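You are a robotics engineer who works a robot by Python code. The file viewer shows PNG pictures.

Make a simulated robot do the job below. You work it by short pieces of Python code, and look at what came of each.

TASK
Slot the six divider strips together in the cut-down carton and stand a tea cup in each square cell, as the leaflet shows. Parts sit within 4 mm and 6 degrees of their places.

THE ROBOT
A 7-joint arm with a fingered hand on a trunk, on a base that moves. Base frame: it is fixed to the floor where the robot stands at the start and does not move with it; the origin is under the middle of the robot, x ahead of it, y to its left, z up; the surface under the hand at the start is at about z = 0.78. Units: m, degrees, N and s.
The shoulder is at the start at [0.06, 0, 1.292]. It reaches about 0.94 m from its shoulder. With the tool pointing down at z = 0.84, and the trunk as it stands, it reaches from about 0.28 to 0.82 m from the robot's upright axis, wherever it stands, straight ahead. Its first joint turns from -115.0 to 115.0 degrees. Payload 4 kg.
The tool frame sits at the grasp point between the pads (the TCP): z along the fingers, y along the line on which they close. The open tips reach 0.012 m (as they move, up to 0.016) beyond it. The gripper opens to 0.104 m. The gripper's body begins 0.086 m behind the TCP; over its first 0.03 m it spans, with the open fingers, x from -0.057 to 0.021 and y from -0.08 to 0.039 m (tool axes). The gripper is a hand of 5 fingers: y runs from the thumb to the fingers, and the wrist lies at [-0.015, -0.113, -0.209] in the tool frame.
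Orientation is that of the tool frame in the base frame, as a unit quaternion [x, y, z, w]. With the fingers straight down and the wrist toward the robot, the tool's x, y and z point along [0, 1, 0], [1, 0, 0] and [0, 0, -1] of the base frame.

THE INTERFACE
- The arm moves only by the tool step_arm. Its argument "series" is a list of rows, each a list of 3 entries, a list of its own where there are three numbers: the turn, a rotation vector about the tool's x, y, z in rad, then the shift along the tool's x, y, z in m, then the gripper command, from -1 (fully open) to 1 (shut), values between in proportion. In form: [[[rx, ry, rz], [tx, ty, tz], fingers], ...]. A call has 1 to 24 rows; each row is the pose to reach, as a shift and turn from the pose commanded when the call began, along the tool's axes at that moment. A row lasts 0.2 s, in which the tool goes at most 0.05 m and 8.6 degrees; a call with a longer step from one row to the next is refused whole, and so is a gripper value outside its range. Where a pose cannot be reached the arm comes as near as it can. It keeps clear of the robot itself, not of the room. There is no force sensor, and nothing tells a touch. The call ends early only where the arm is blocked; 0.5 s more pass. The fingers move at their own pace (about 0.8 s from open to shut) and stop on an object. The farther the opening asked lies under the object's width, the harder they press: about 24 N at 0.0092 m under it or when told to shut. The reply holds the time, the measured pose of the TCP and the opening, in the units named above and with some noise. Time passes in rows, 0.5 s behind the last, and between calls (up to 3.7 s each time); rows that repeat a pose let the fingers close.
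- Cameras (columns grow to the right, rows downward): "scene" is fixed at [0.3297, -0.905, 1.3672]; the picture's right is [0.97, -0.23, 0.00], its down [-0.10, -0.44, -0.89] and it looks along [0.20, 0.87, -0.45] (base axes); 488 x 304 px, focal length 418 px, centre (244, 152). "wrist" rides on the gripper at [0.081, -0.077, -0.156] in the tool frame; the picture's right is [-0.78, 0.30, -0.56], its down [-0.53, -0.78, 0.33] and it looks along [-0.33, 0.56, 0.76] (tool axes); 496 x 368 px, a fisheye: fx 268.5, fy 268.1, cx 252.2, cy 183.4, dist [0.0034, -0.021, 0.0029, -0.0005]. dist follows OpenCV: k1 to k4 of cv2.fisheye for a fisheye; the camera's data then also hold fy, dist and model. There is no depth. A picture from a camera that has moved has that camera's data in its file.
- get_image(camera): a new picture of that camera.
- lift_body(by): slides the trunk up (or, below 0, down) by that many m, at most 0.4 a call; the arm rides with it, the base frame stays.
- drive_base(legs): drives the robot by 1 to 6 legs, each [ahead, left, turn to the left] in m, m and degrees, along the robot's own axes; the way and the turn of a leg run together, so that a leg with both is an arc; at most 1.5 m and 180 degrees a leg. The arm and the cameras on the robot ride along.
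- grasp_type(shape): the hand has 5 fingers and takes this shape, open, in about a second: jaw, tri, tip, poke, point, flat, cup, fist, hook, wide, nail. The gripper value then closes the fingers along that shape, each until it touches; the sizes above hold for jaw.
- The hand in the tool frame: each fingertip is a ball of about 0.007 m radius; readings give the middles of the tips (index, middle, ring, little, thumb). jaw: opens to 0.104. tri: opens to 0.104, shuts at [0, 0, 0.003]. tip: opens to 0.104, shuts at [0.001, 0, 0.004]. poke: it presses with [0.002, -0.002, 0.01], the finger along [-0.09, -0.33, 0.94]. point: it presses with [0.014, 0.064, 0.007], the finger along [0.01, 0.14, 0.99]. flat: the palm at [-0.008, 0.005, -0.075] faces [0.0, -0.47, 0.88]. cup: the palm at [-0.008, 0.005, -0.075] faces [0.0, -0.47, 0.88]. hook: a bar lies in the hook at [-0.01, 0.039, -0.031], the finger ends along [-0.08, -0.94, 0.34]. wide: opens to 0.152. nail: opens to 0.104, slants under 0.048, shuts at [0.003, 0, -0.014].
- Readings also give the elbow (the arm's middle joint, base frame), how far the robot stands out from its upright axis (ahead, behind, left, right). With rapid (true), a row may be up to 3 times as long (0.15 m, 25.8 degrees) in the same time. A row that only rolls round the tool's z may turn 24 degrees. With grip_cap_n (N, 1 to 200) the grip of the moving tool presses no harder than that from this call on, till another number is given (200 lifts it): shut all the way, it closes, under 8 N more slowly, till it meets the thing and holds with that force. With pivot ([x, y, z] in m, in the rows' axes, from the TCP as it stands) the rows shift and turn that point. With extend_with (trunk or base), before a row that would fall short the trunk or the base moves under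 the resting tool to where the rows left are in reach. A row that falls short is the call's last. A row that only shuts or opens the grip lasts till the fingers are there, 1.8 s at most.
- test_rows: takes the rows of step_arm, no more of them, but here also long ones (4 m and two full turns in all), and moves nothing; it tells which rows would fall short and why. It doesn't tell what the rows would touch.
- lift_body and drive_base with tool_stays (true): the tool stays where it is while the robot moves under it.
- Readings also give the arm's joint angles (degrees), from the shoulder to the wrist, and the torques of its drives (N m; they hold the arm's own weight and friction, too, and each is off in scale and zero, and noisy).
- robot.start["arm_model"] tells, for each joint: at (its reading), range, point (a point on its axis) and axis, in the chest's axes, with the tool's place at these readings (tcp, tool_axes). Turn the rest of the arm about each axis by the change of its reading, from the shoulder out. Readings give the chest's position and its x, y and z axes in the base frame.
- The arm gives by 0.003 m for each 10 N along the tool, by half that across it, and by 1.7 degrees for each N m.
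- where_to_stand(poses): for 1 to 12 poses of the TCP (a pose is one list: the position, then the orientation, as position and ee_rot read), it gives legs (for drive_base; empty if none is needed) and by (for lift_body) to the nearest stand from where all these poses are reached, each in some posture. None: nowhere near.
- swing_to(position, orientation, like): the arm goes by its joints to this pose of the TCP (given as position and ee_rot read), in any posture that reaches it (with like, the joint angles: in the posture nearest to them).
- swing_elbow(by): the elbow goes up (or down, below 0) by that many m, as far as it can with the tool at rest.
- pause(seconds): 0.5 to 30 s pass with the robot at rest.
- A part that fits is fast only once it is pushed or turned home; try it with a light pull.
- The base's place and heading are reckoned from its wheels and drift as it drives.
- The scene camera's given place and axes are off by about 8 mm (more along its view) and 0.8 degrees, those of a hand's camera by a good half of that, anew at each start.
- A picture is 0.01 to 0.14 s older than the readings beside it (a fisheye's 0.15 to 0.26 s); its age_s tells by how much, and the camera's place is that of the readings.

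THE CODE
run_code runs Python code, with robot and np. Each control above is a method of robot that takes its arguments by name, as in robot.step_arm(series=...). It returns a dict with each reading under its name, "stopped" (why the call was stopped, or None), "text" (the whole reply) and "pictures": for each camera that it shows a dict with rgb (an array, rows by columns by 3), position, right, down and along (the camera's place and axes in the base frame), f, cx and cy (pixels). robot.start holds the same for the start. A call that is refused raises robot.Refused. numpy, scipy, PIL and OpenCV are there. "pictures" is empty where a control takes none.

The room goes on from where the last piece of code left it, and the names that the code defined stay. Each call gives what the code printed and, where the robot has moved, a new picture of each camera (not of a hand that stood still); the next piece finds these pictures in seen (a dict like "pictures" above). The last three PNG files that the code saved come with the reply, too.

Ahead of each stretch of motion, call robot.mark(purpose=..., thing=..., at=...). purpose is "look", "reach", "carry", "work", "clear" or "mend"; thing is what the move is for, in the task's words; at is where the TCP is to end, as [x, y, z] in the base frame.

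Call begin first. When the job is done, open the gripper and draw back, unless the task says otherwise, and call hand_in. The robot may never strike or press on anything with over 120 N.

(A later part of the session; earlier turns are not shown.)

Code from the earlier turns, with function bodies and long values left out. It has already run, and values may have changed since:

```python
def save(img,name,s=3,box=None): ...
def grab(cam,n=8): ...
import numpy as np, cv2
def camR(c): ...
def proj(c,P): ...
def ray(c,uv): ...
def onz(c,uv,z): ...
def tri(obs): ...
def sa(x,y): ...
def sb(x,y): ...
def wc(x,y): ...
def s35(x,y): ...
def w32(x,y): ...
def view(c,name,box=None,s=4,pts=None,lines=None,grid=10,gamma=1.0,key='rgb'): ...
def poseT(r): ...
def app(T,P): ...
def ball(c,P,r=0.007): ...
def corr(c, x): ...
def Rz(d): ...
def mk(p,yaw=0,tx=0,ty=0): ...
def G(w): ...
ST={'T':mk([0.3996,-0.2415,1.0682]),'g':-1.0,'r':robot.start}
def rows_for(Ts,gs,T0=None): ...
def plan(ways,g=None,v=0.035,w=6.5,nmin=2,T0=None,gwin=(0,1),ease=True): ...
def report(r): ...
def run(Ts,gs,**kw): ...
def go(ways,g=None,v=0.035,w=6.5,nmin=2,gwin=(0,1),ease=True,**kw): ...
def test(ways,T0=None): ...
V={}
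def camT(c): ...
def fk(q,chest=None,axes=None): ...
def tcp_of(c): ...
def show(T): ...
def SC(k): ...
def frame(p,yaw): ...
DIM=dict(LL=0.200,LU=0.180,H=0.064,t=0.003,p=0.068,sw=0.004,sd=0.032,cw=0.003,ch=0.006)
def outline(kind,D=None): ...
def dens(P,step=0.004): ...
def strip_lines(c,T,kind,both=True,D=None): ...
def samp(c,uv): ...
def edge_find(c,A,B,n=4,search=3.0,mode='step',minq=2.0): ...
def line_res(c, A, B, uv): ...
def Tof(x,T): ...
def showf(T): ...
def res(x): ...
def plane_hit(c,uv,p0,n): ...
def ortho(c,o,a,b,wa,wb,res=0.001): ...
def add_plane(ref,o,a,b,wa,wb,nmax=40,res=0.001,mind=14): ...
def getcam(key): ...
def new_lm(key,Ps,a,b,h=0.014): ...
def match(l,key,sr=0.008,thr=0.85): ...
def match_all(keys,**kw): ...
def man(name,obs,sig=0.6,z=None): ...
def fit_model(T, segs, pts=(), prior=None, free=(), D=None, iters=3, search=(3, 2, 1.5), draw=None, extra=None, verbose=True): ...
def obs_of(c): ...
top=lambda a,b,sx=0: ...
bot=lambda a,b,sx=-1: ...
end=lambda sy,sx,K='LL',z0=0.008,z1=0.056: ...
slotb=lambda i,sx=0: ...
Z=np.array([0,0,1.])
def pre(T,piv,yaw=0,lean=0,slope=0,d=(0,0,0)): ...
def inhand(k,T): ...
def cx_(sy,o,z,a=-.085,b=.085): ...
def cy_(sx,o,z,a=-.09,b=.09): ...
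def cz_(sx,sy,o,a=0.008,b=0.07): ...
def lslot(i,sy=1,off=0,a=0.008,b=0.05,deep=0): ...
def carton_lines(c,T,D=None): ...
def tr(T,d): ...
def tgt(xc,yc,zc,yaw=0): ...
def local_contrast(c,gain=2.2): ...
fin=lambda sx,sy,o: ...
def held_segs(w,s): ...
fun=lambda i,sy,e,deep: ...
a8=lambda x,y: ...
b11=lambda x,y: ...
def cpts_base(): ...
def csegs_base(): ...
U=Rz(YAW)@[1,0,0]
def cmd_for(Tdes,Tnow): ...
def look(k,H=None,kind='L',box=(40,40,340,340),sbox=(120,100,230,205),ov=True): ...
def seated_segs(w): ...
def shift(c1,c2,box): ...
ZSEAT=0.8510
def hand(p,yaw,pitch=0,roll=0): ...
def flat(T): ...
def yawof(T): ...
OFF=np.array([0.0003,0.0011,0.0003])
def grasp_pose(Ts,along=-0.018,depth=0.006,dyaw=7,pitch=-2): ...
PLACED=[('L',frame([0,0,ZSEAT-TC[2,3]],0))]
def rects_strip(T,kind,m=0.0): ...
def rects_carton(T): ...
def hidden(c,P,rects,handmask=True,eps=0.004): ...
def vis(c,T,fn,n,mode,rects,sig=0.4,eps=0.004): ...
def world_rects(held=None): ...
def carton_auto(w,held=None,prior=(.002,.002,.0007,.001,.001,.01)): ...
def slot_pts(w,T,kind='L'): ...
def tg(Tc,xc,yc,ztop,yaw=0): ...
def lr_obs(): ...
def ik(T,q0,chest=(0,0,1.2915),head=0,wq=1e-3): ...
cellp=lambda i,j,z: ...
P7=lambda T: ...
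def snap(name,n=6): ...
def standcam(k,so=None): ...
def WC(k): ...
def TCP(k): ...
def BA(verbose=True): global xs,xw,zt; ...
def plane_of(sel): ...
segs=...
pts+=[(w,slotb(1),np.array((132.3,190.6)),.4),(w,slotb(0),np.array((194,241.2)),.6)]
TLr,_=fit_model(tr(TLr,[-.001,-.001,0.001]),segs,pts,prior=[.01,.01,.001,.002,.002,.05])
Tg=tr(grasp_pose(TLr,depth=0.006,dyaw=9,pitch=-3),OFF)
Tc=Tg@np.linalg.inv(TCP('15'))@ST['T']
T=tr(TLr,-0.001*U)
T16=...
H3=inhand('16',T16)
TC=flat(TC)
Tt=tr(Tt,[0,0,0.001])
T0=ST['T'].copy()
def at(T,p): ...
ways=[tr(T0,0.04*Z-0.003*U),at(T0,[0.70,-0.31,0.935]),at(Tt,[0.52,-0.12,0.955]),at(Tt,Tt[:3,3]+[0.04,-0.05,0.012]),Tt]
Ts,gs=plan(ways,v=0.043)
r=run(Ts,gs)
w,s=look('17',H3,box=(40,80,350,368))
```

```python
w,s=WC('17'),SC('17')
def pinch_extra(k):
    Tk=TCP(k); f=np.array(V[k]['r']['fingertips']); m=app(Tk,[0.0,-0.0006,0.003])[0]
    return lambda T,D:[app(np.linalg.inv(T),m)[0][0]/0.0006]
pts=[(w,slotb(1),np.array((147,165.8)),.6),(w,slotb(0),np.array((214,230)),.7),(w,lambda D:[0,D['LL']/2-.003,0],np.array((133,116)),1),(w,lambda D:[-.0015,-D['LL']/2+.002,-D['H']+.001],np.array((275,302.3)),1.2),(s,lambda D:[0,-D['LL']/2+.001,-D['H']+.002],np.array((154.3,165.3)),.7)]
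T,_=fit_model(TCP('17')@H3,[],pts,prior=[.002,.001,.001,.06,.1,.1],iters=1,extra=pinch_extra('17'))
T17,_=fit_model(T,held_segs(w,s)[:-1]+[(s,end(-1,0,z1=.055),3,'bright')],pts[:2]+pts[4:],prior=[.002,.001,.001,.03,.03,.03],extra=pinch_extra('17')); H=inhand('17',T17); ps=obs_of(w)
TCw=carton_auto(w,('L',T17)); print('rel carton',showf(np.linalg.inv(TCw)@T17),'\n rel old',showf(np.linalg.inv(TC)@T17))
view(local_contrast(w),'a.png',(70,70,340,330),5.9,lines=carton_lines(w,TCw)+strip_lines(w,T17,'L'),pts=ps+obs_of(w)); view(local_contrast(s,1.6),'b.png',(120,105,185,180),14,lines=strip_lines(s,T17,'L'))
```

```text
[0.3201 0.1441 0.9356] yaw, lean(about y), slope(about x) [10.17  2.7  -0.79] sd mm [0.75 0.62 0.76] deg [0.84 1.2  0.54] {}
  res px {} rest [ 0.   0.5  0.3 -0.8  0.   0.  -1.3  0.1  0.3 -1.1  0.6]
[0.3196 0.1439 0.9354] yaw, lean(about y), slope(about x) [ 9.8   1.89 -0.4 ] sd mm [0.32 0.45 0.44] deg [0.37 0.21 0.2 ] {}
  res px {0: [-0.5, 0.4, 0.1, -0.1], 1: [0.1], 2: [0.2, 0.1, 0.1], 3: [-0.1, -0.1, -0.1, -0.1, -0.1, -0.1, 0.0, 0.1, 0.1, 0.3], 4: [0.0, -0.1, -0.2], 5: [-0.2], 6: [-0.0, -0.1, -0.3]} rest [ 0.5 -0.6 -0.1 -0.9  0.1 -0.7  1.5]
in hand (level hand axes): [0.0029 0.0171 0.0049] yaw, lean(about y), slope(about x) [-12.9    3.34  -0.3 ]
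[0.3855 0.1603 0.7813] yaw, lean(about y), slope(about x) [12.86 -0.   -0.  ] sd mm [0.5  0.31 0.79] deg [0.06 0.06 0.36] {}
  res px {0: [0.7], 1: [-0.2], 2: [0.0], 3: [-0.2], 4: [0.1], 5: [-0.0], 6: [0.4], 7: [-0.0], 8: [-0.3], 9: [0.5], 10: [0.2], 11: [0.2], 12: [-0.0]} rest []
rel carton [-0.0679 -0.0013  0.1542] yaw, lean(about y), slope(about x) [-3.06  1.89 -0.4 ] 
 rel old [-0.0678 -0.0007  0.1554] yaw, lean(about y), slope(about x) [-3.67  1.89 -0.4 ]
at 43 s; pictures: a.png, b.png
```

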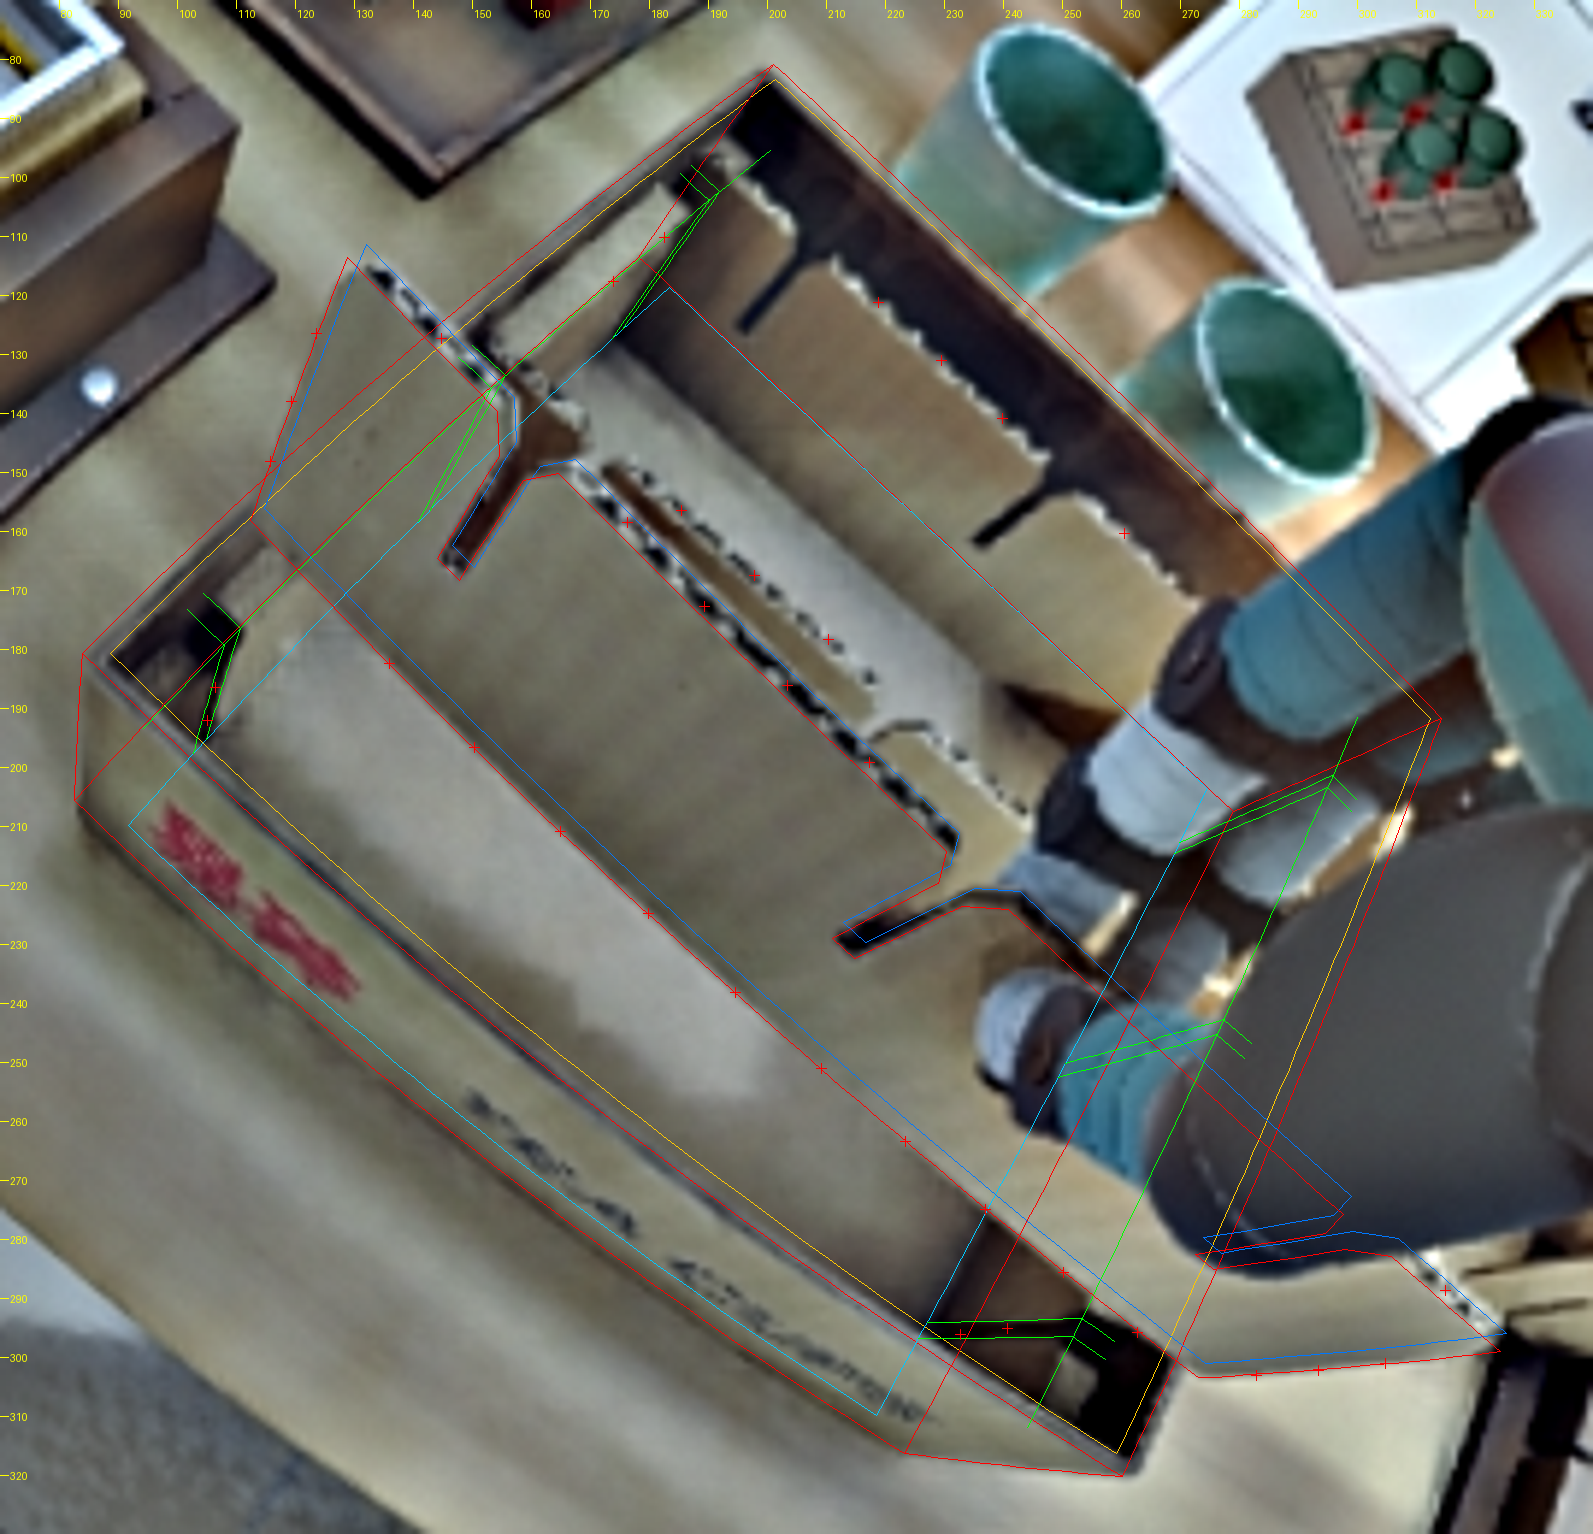

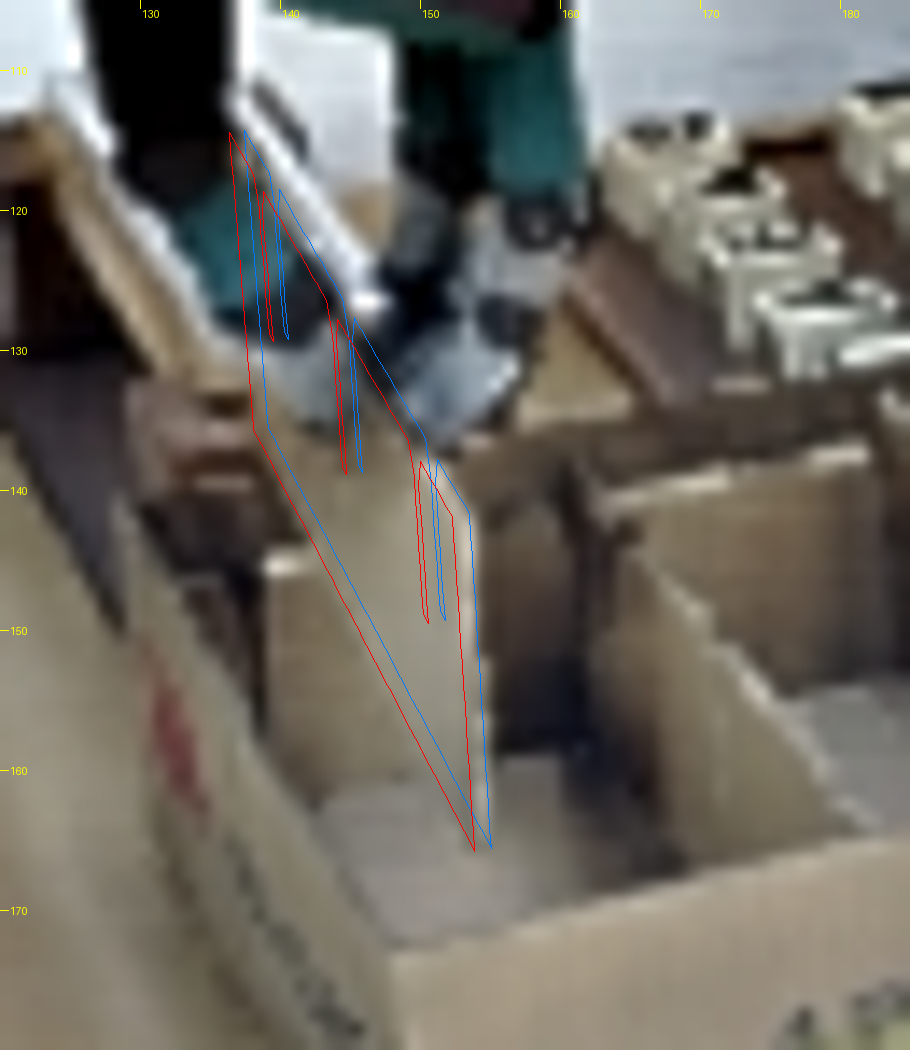

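```python
H3=H
TCm=frame([0.3855,0.1603,TC[2,3]],13.15)
Ta=cmd_for(tg(TCm,-DIM['p'],0,0.864+DIM['H']),T17); Tb=cmd_for(tg(TCm,-DIM['p'],0,0.8445+DIM['H']),T17); print(show(Tb))
Ts,gs=plan([Ta,Tb],v=0.008,w=1.8); r=run(Ts,gs); print(r['fingertips'])
w,s=look('18',H3,box=(70,60,350,330))
```

```text
[0.3206 0.1278 0.9058] yaw,pitch,roll [26.13 -3.43 -0.28]
t 45.0 pos [0.3215, 0.1272, 0.9059] err(base mm) [ 0.9 -0.6  0.1] rot err(tool deg) [0.07 0.08 0.04] gap 0.0006 stopped None
   q [-8.0, 104.6, 65.1, 112.7, 26.4, -84.8, -71.4] tau [-0.21, -14.89, 7.37, 2.84, -0.42, -0.36, -0.02] elbow [0.4139, -0.2082, 1.2048] chest z 1.2937
[[0.0046, 0.0077, 0.0041], [-0.0112, 0.0044, 0.005], [-0.0264, 0.0012, 0.0008], [-0.0425, 0.0029, -0.0116], [-0.0012, -0.0077, 0.0028]]
w18 111; 
TCP [0.3207 0.1287 0.9045] yaw,pitch,roll [26.06 -3.43 -0.24] | cmd [0.3206 0.1278 0.9058] yaw,pitch,roll [26.13 -3.43 -0.28]
rel carton (if unslipped) [-0.0715  0.0015  0.1295] yaw, lean(about y), slope(about x) [-0.3  -0.05  0.23]
at 45 s; pictures: scene, wrist, a.png, b.png
```

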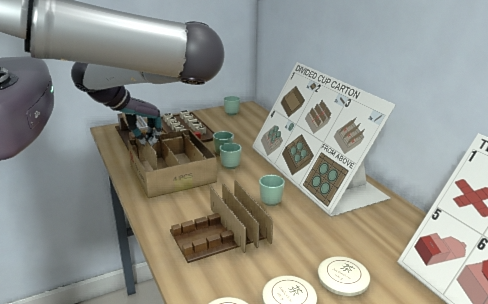

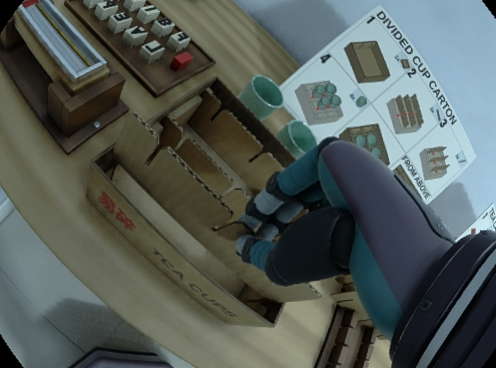

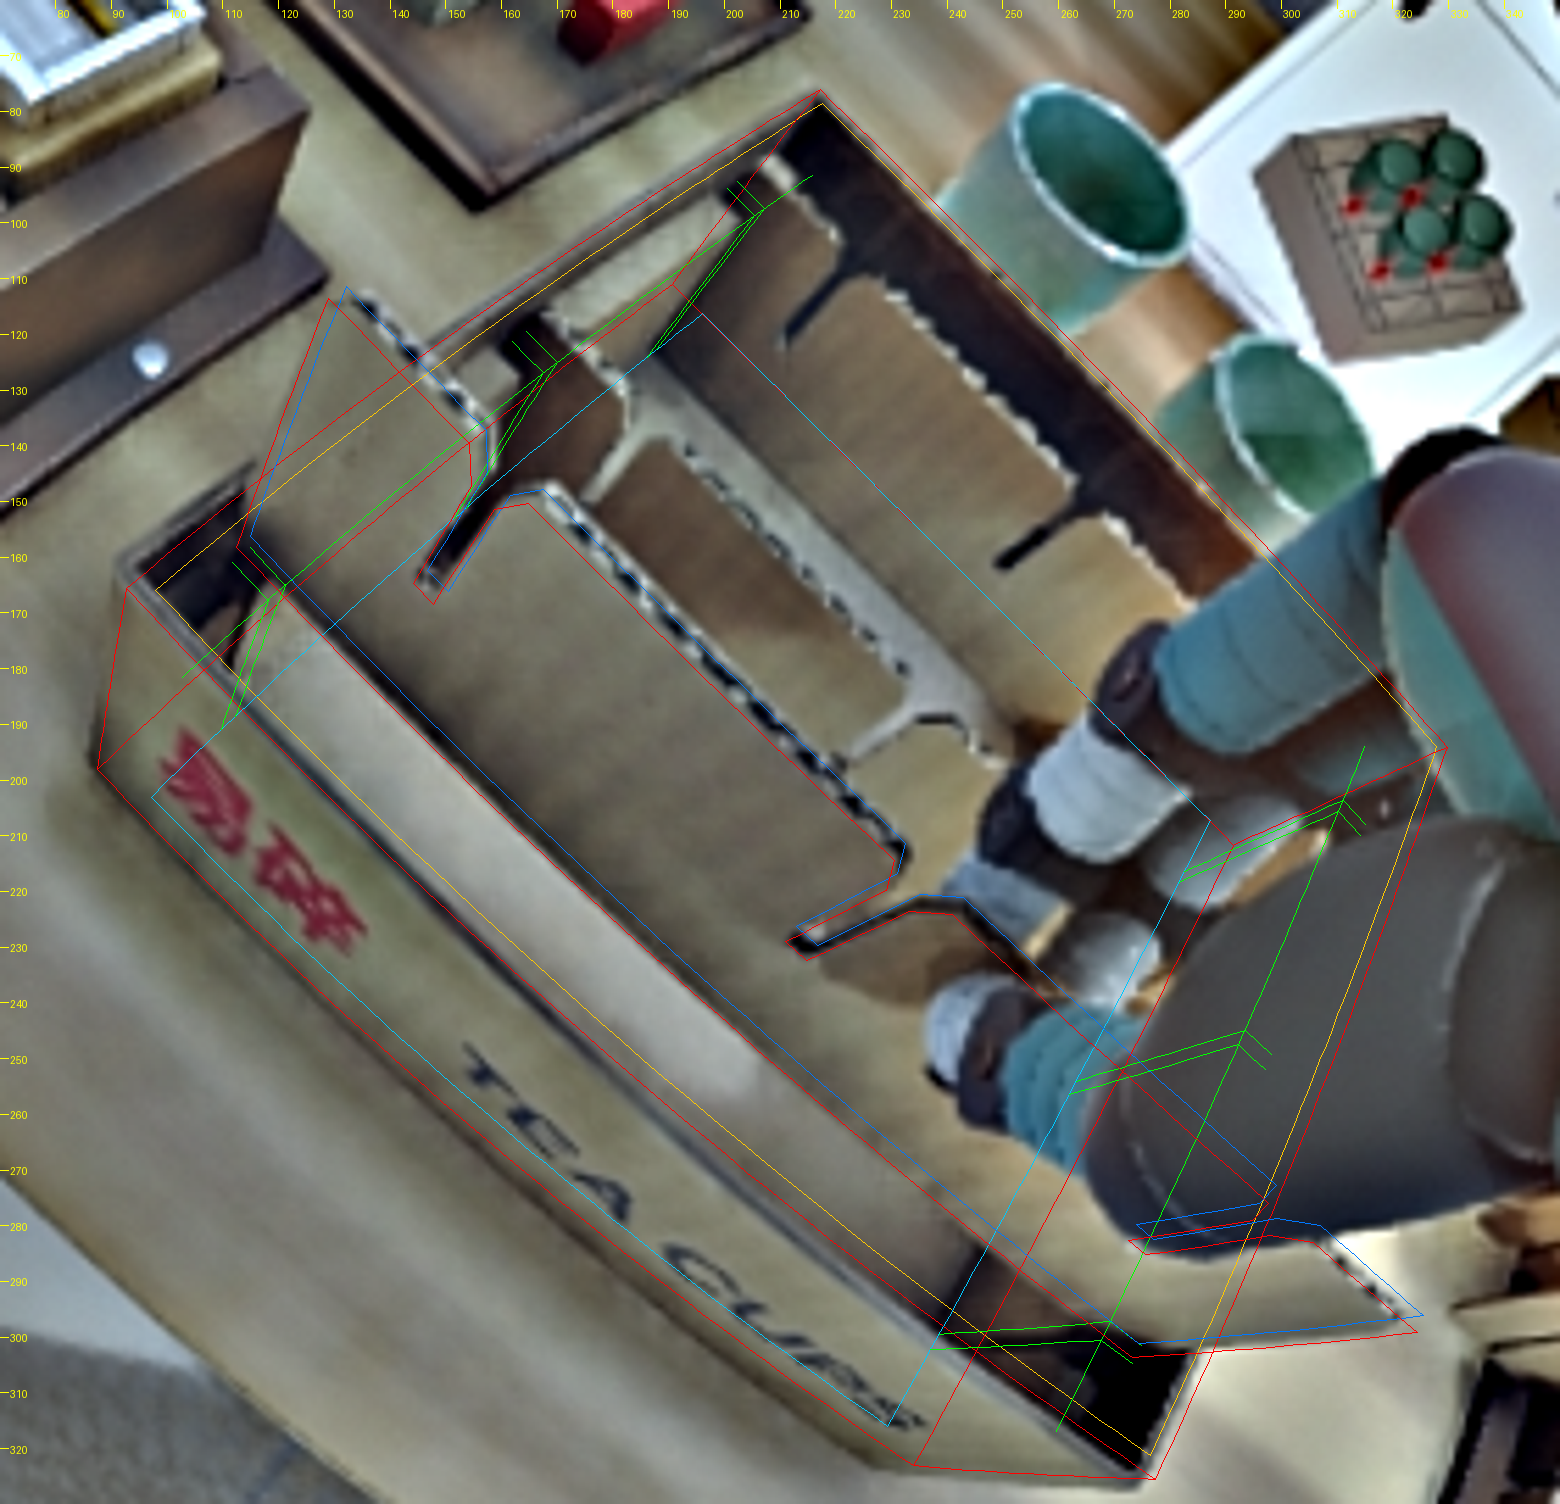

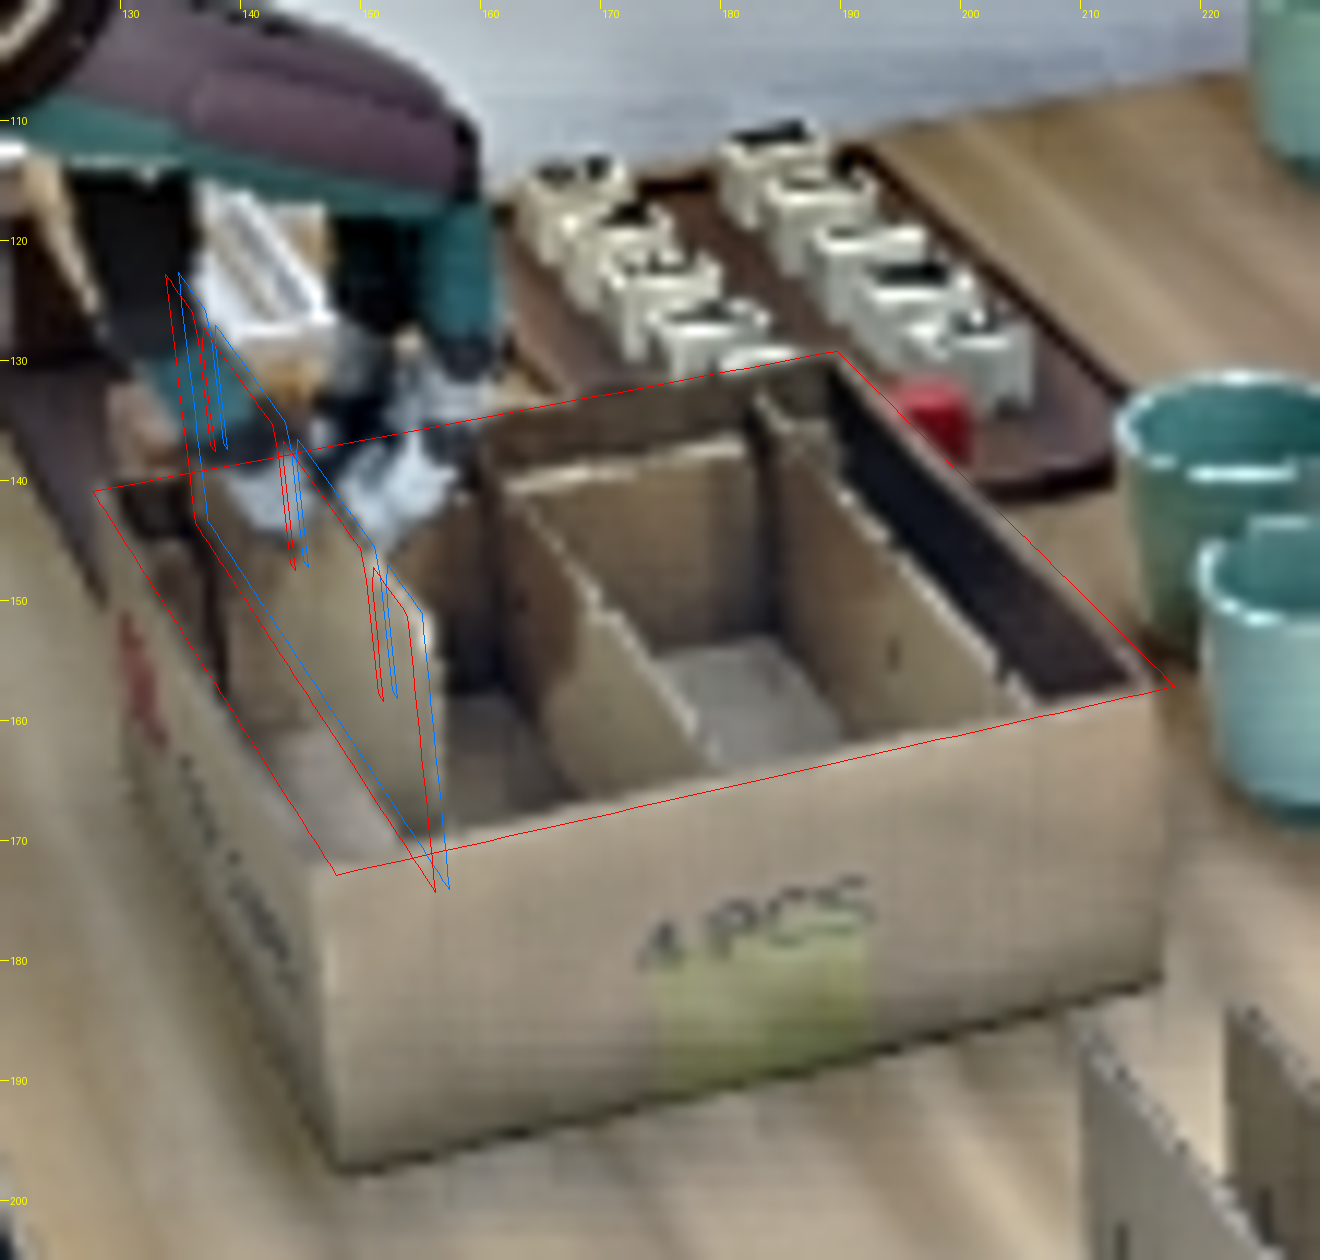

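```python
w,s=WC('18'),SC('18'); z=1560/280; A_=lambda x,y:np.array((70+x/z,60+y/z))
for nm,b in [('4pcs',(170,171,198,184)),('red',(128,150,138,166)),('far liner',(160,134,186,143))]: print(nm,shift(V['17']['s'],V['18']['s'],b))
pts=[(w,fin(-1,1,0),A_(137,571),.8),(w,fin(1,1,0),A_(820,103),.8),(w,fin(-1,-1,0),A_(1137,1468),.8),
     (w,lambda D:[0,D['p'],ZSEAT-TC[2,3]-D['sd']],A_(587,500),1.5),(w,lambda D:[D['p'],0,ZSEAT-TC[2,3]-D['sd']],A_(1001,565),1.2)]
T,_=fit_model(TCm,[],pts,prior=[.01,.01,.0005,.001,.001,.05],iters=1)
TCold=TC.copy(); TC=flat(T)
def carton_auto(w,held=None,prior=(.002,.002,.0007,.001,.001,.01),s=None,pts=()):
    R=world_rects(held); segs=[]; p=DIM['p']; used=[round(Tr_[0,3]/p) for k,Tr_ in PLACED if k=='L']
    for sy in(-1,1):
        for i in(-1,0,1):
            if i not in used: segs+=vis(w,TC,lslot(i,sy,a=.01,b=.045),2,'dark',R)
        for a,b in[(-p+.009,-.009),(.009,p-.009)]: segs+=vis(w,TC,cx_(sy,0,'hl',a,b),3,'step',R)
    for kind,Tr_ in PLACED:
        for a,b in ([(-p+.009,-.009),(.009,p-.009)]):
            segs+=vis(w,TC,(lambda D,Tr_=Tr_,a=a,b=b:app(Tr_,[[0,a,0],[0,b,0]])),3,'tex',R,0.6)
    if s is not None: segs+=[(s,cz_(-1,-1,1),2,'step',.7),(s,cz_(1,-1,1,a=.01,b=.05),1,'step',.7)]
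    T,_=fit_model(TC,segs,pts,prior=prior,search=(2.5,1.8,1.5)); return T
T=TCP('18')@H3
T18,_=fit_model(T,[(w,top(.063,.012),4,'tex'),(w,top(.095,.078),1,'tex'),(w,end(1,-1,z1=.04),2,'step'),(w,bot(.085,-.085),10,'step'),(w,end(-1,-1,z1=.045,z0=.012),3,'step'),(w,top(-.08,-.094,0),1,'tex'),(s,end(-1,0,z1=.05),3,'bright')],slot_pts(w,T)[1:]+[(w,slotb(1),A_(430,578),.7)],prior=[.001,.001,.001,.02,.02,.02],extra=pinch_extra('18')); H=inhand('18',T18); ps=obs_of(w)
TC=flat(carton_auto(w,('L',T18),s=s,pts=pts)); print('rel carton',showf(np.linalg.inv(TC)@T18))
view(local_contrast(w),'a.png',(70,60,350,330),5.6,lines=carton_lines(w,TC)+strip_lines(w,T18,'L'),pts=obs_of(w)); view(local_contrast(s,1.6),'b.png',(120,100,230,205),12,lines=carton_lines(s,TC)[:3]+strip_lines(s,T18,'L'))
```

```text
Traceback (most recent call last):
  File "code47", line 3, in <module>
    for nm,b in [('4pcs',(170,171,198,184)),('red',(128,150,138,166)),('far liner',(160,134,186,143))]: print(nm,shift(V['17']['s'],V['18']['s'],b))
                                                                                                                 ~~~~~^^^^^^^^^^^^^^^^^^^^^^^^^^^^^
  File "code27", line 8, in shift
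    M=np.eye(2,3,dtype=np.float32); cc,M=cv2.findTransformECC(a.astype(np.float32),b.astype(np.float32),M,cv2.MOTION_TRANSLATION,(3,100,1e-6),None,1); return np.round(M[:,2],2),round(cc,3)
                                         ~~~~~~~~~~~~~~~~~~~~^^^^^^^^^^^^^^^^^^^^^^^^^^^^^^^^^^^^^^^^^^^^^^^^^^^^^^^^^^^^^^^^^^^^^^^^^^^^^^^^^^^^^^^^
cv2.error: OpenCV(4.12.0) /io/opencv/modules/video/src/ecc.cpp:589: error: (-7:Iterations do not converge) The algorithm stopped before its convergence. The correlation is going to be minimized. Images may be uncorrelated or non-overlapped in function 'findTransformECC'
at 45 s; pictures: none, as the robot has not moved
```

```python
pts=[(w,fin(-1,1,0),A_(137,571),.8),(w,fin(1,1,0),A_(820,103),.8),(w,fin(-1,-1,0),A_(1137,1468),.8),
     (w,lambda D:[D['p'],0,0.071-D['sd']],A_(1001,565),1.2)]
T,_=fit_model(TCm,[],pts,prior=[.01,.01,.0005,.001,.001,.05],iters=1)
TCold=TC.copy(); TC=flat(T)
for kind,Tr_ in PLACED: Tr_[2,3]=ZSEAT-TC[2,3]
def carton_auto(w,held=None,prior=(.002,.002,.0007,.001,.001,.01),s=None,pts=()):
    R=world_rects(held); segs=[]; p=DIM['p']; used=[round(Tr_[0,3]/p) for k,Tr_ in PLACED if k=='L']
    for sy in(-1,1):
        for i in(-1,0,1):
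            if i not in used: segs+=vis(w,TC,lslot(i,sy,a=.01,b=.045),2,'dark',R)
        for a,b in[(-p+.009,-.009),(.009,p-.009)]: segs+=vis(w,TC,cx_(sy,0,'hl',a,b),3,'step',R)
    for kind,Tr_ in PLACED:
        for a,b in ([(-p+.009,-.009),(.009,p-.009)]):
            segs+=vis(w,TC,(lambda D,Tr_=Tr_,a=a,b=b:app(Tr_,[[0,a,0],[0,b,0]])),3,'tex',R,0.6)
    if s is not None: segs+=[(s,cz_(-1,-1,1),2,'step',.7),(s,cz_(1,-1,1,a=.01,b=.05),1,'step',.7)]
    T,_=fit_model(TC,segs,pts,prior=prior,search=(2.5,1.8,1.5)); return T
T=TCP('18')@H3
T18,_=fit_model(T,[(w,top(.063,.012),4,'tex'),(w,top(.095,.078),1,'tex'),(w,end(1,-1,z1=.04),2,'step'),(w,bot(.085,-.085),10,'step'),(w,end(-1,-1,z1=.045,z0=.012),3,'step'),(w,top(-.08,-.094,0),1,'tex'),(s,end(-1,0,z1=.05),3,'bright')],slot_pts(w,T)[1:]+[(w,slotb(1),A_(430,578),.7)],prior=[.001,.001,.001,.02,.02,.02],extra=pinch_extra('18')); H=inhand('18',T18); ps=obs_of(w)
TC=flat(carton_auto(w,('L',T18),s=s,pts=pts)); print('rel carton',showf(np.linalg.inv(TC)@T18))
view(local_contrast(w),'a.png',(70,60,350,330),5.6,lines=carton_lines(w,TC)+strip_lines(w,T18,'L'),pts=obs_of(w)); view(local_contrast(s,1.6),'b.png',(120,100,230,205),12,lines=carton_lines(s,TC)[:3]+strip_lines(s,T18,'L'))
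```

```text
[0.3828 0.1617 0.7803] yaw, lean(about y), slope(about x) [12.52  0.01 -0.  ] sd mm [0.64 0.58 0.55] deg [0.06 0.06 0.31] {}
  res px {} rest [ 0.4  0.9  0.2 -0.1 -1.8 -0.5 -0.  -0.1]
[0.3155 0.1449 0.9097] yaw, lean(about y), slope(about x) [13.49  0.1   1.89] sd mm [0.35 0.54 0.5 ] deg [0.48 0.21 0.27] {}
  res px {0: [-0.4, 0.4, 0.2, -0.6], 1: [0.1], 2: [0.2, 0.2], 3: [-0.1, -0.1, -0.1, -0.1, 0.0, 0.0, 0.1, 0.1, 0.0, -0.0], 4: [0.0, -0.2, -0.3], 5: [0.1], 6: [-0.7, -0.5, -0.6]} rest [-0.8 -0.8 -0.1  0.2  1.5]
in hand (level hand axes): [0.0028 0.0169 0.0051] yaw, lean(about y), slope(about x) [-12.58   3.5    1.38]
[0.3827 0.1618 0.7809] yaw, lean(about y), slope(about x) [12.38  0.01 -0.  ] sd mm [0.38 0.3  0.5 ] deg [0.06 0.06 0.21] {}
  res px {0: [-0.2], 1: [-0.6], 2: [0.1], 3: [0.3], 4: [0.0], 5: [0.2], 6: [0.2], 7: [0.4], 8: [-0.1], 9: [0.1], 10: [-0.4, -0.2], 11: []} rest [ 0.2 -0.   0.6 -0.4 -1.8 -0.3  0.2 -0.2]
rel carton [-0.0692 -0.0021  0.1288] yaw, lean(about y), slope(about x) [1.11 0.1  1.89]
at 45 s; pictures: a.png, b.png
```

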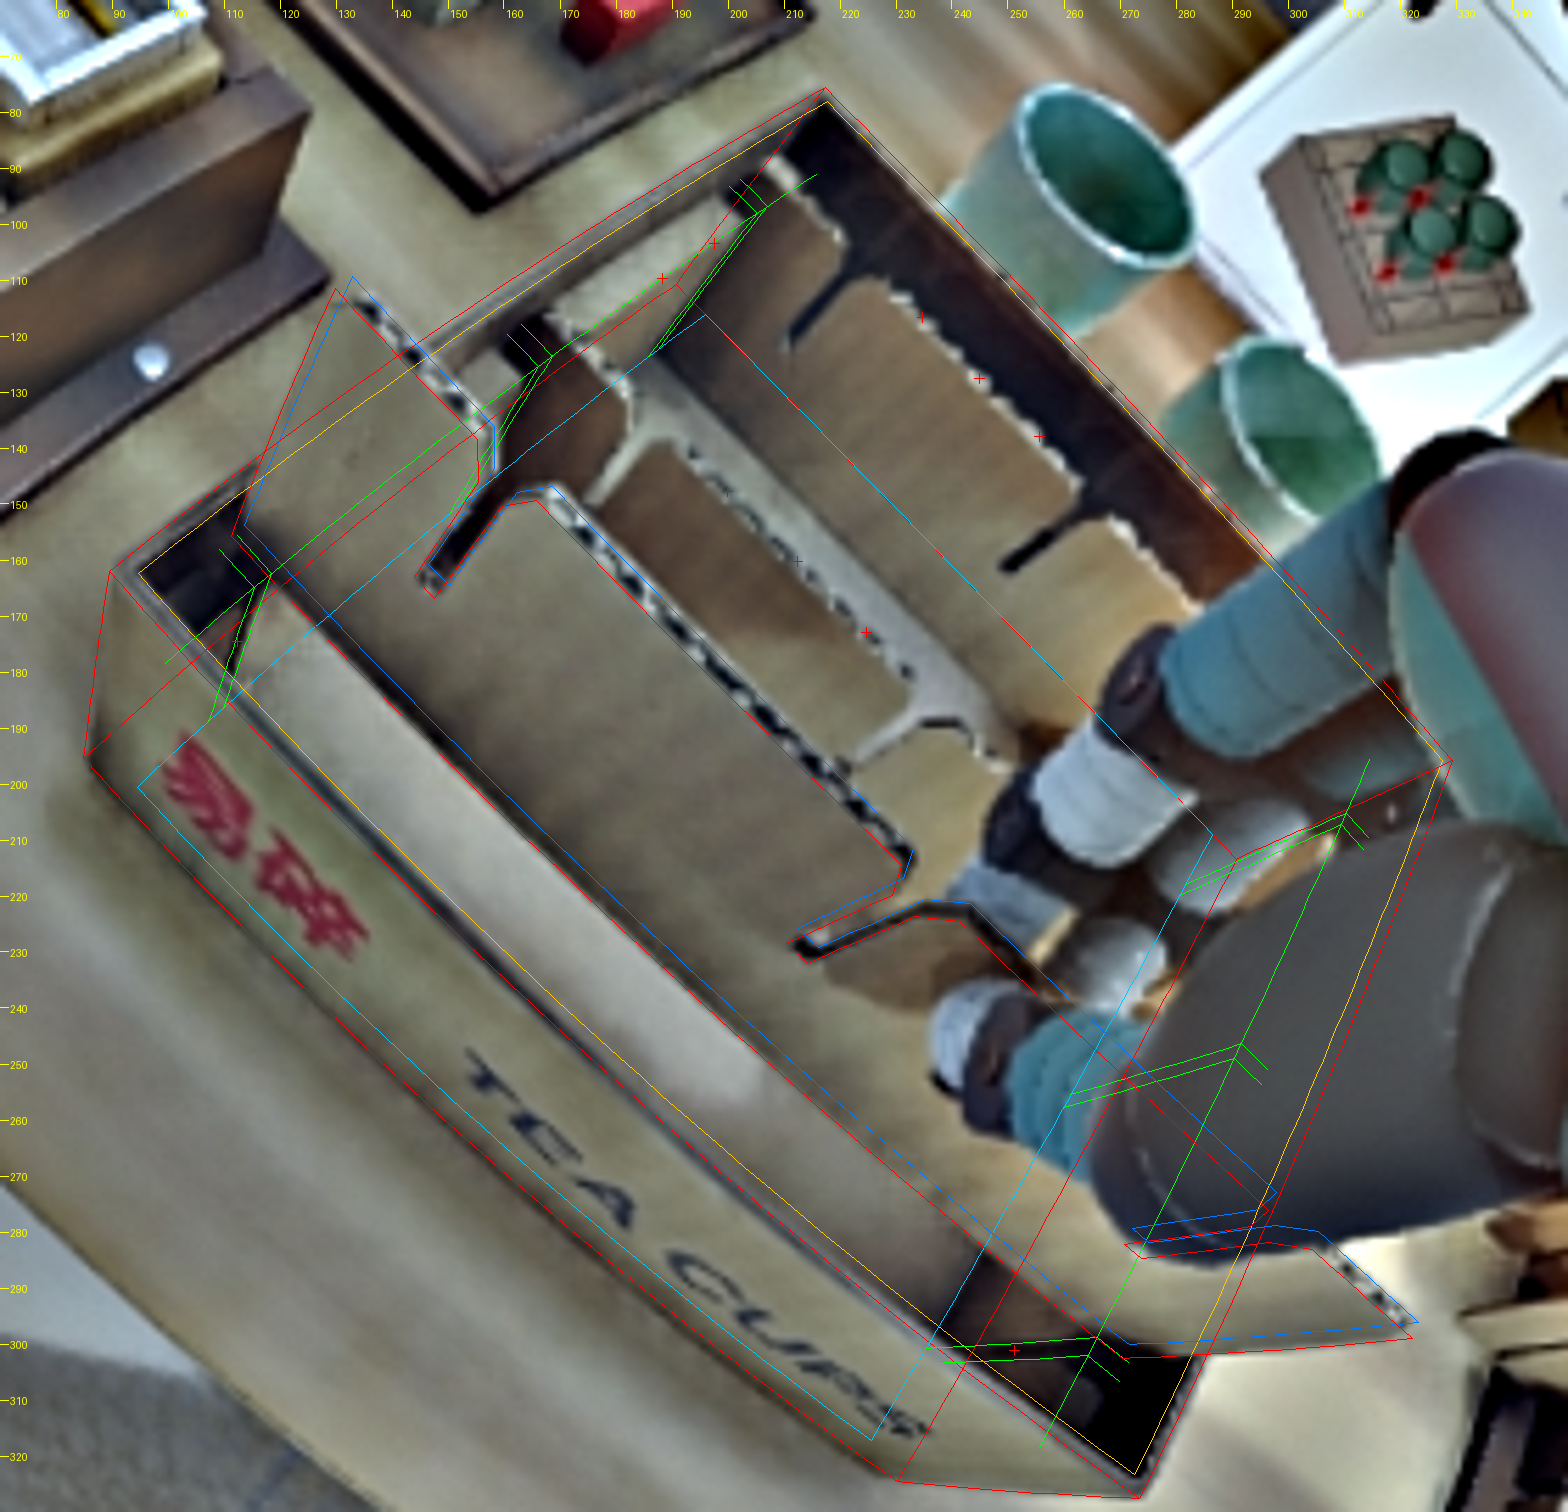

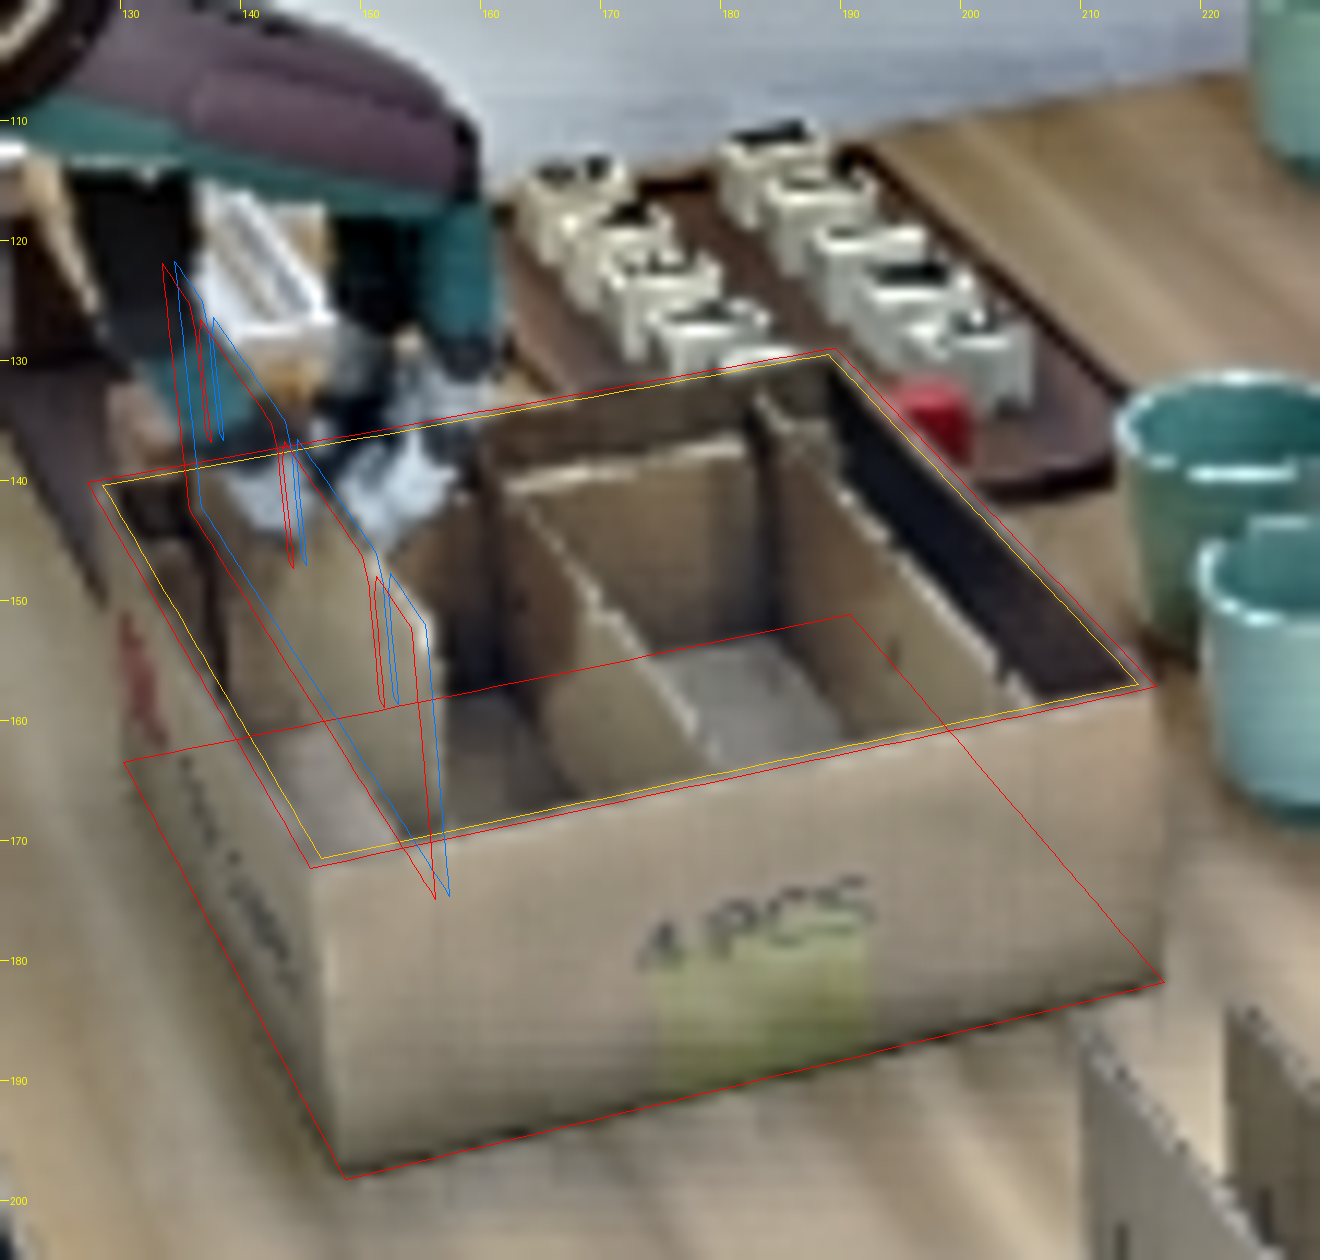

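```python
H3=H
Ta=cmd_for(tg(TC,-DIM['p'],-0.0004,0.842+DIM['H']),T18); Tb=cmd_for(tg(TC,-DIM['p'],-0.0004,0.870),T18); print(show(Tb))
Ts,gs=plan([Ta,Tb],v=0.009,w=1.5); r=run(Ts,gs); print(r['fingertips'])
w,s=look('19',H3,box=(70,40,370,340))
```

```text
[0.3184 0.1289 0.8667] yaw,pitch,roll [25.13 -3.11 -2.15]
t 47.0 pos [0.3182, 0.127, 0.8667] err(base mm) [-0.2 -1.9  0. ] rot err(tool deg) [ 0.26  0.43 -0.09] gap 0.0006 stopped None
   q [-10.3, 108.1, 62.3, 107.8, 24.0, -84.2, -70.2] tau [-1.39, -14.02, 7.13, 2.94, -0.64, -0.36, 0.06] elbow [0.4077, -0.1991, 1.1838] chest z 1.2934
[[0.0053, 0.0062, 0.0042], [-0.0112, 0.0044, 0.005], [-0.0264, 0.0012, 0.0008], [-0.0425, 0.0029, -0.0116], [-0.0012, -0.0077, 0.0028]]
w19 119; 
TCP [0.3195 0.1296 0.867 ] yaw,pitch,roll [25.2  -2.98 -1.99] | cmd [0.3184 0.1289 0.8667] yaw,pitch,roll [25.13 -3.11 -2.15]
rel carton (if unslipped) [-0.0699 -0.0008  0.0908] yaw, lean(about y), slope(about x) [0.15 0.15 0.09]
at 47 s; pictures: scene, wrist, a.png, b.png
```

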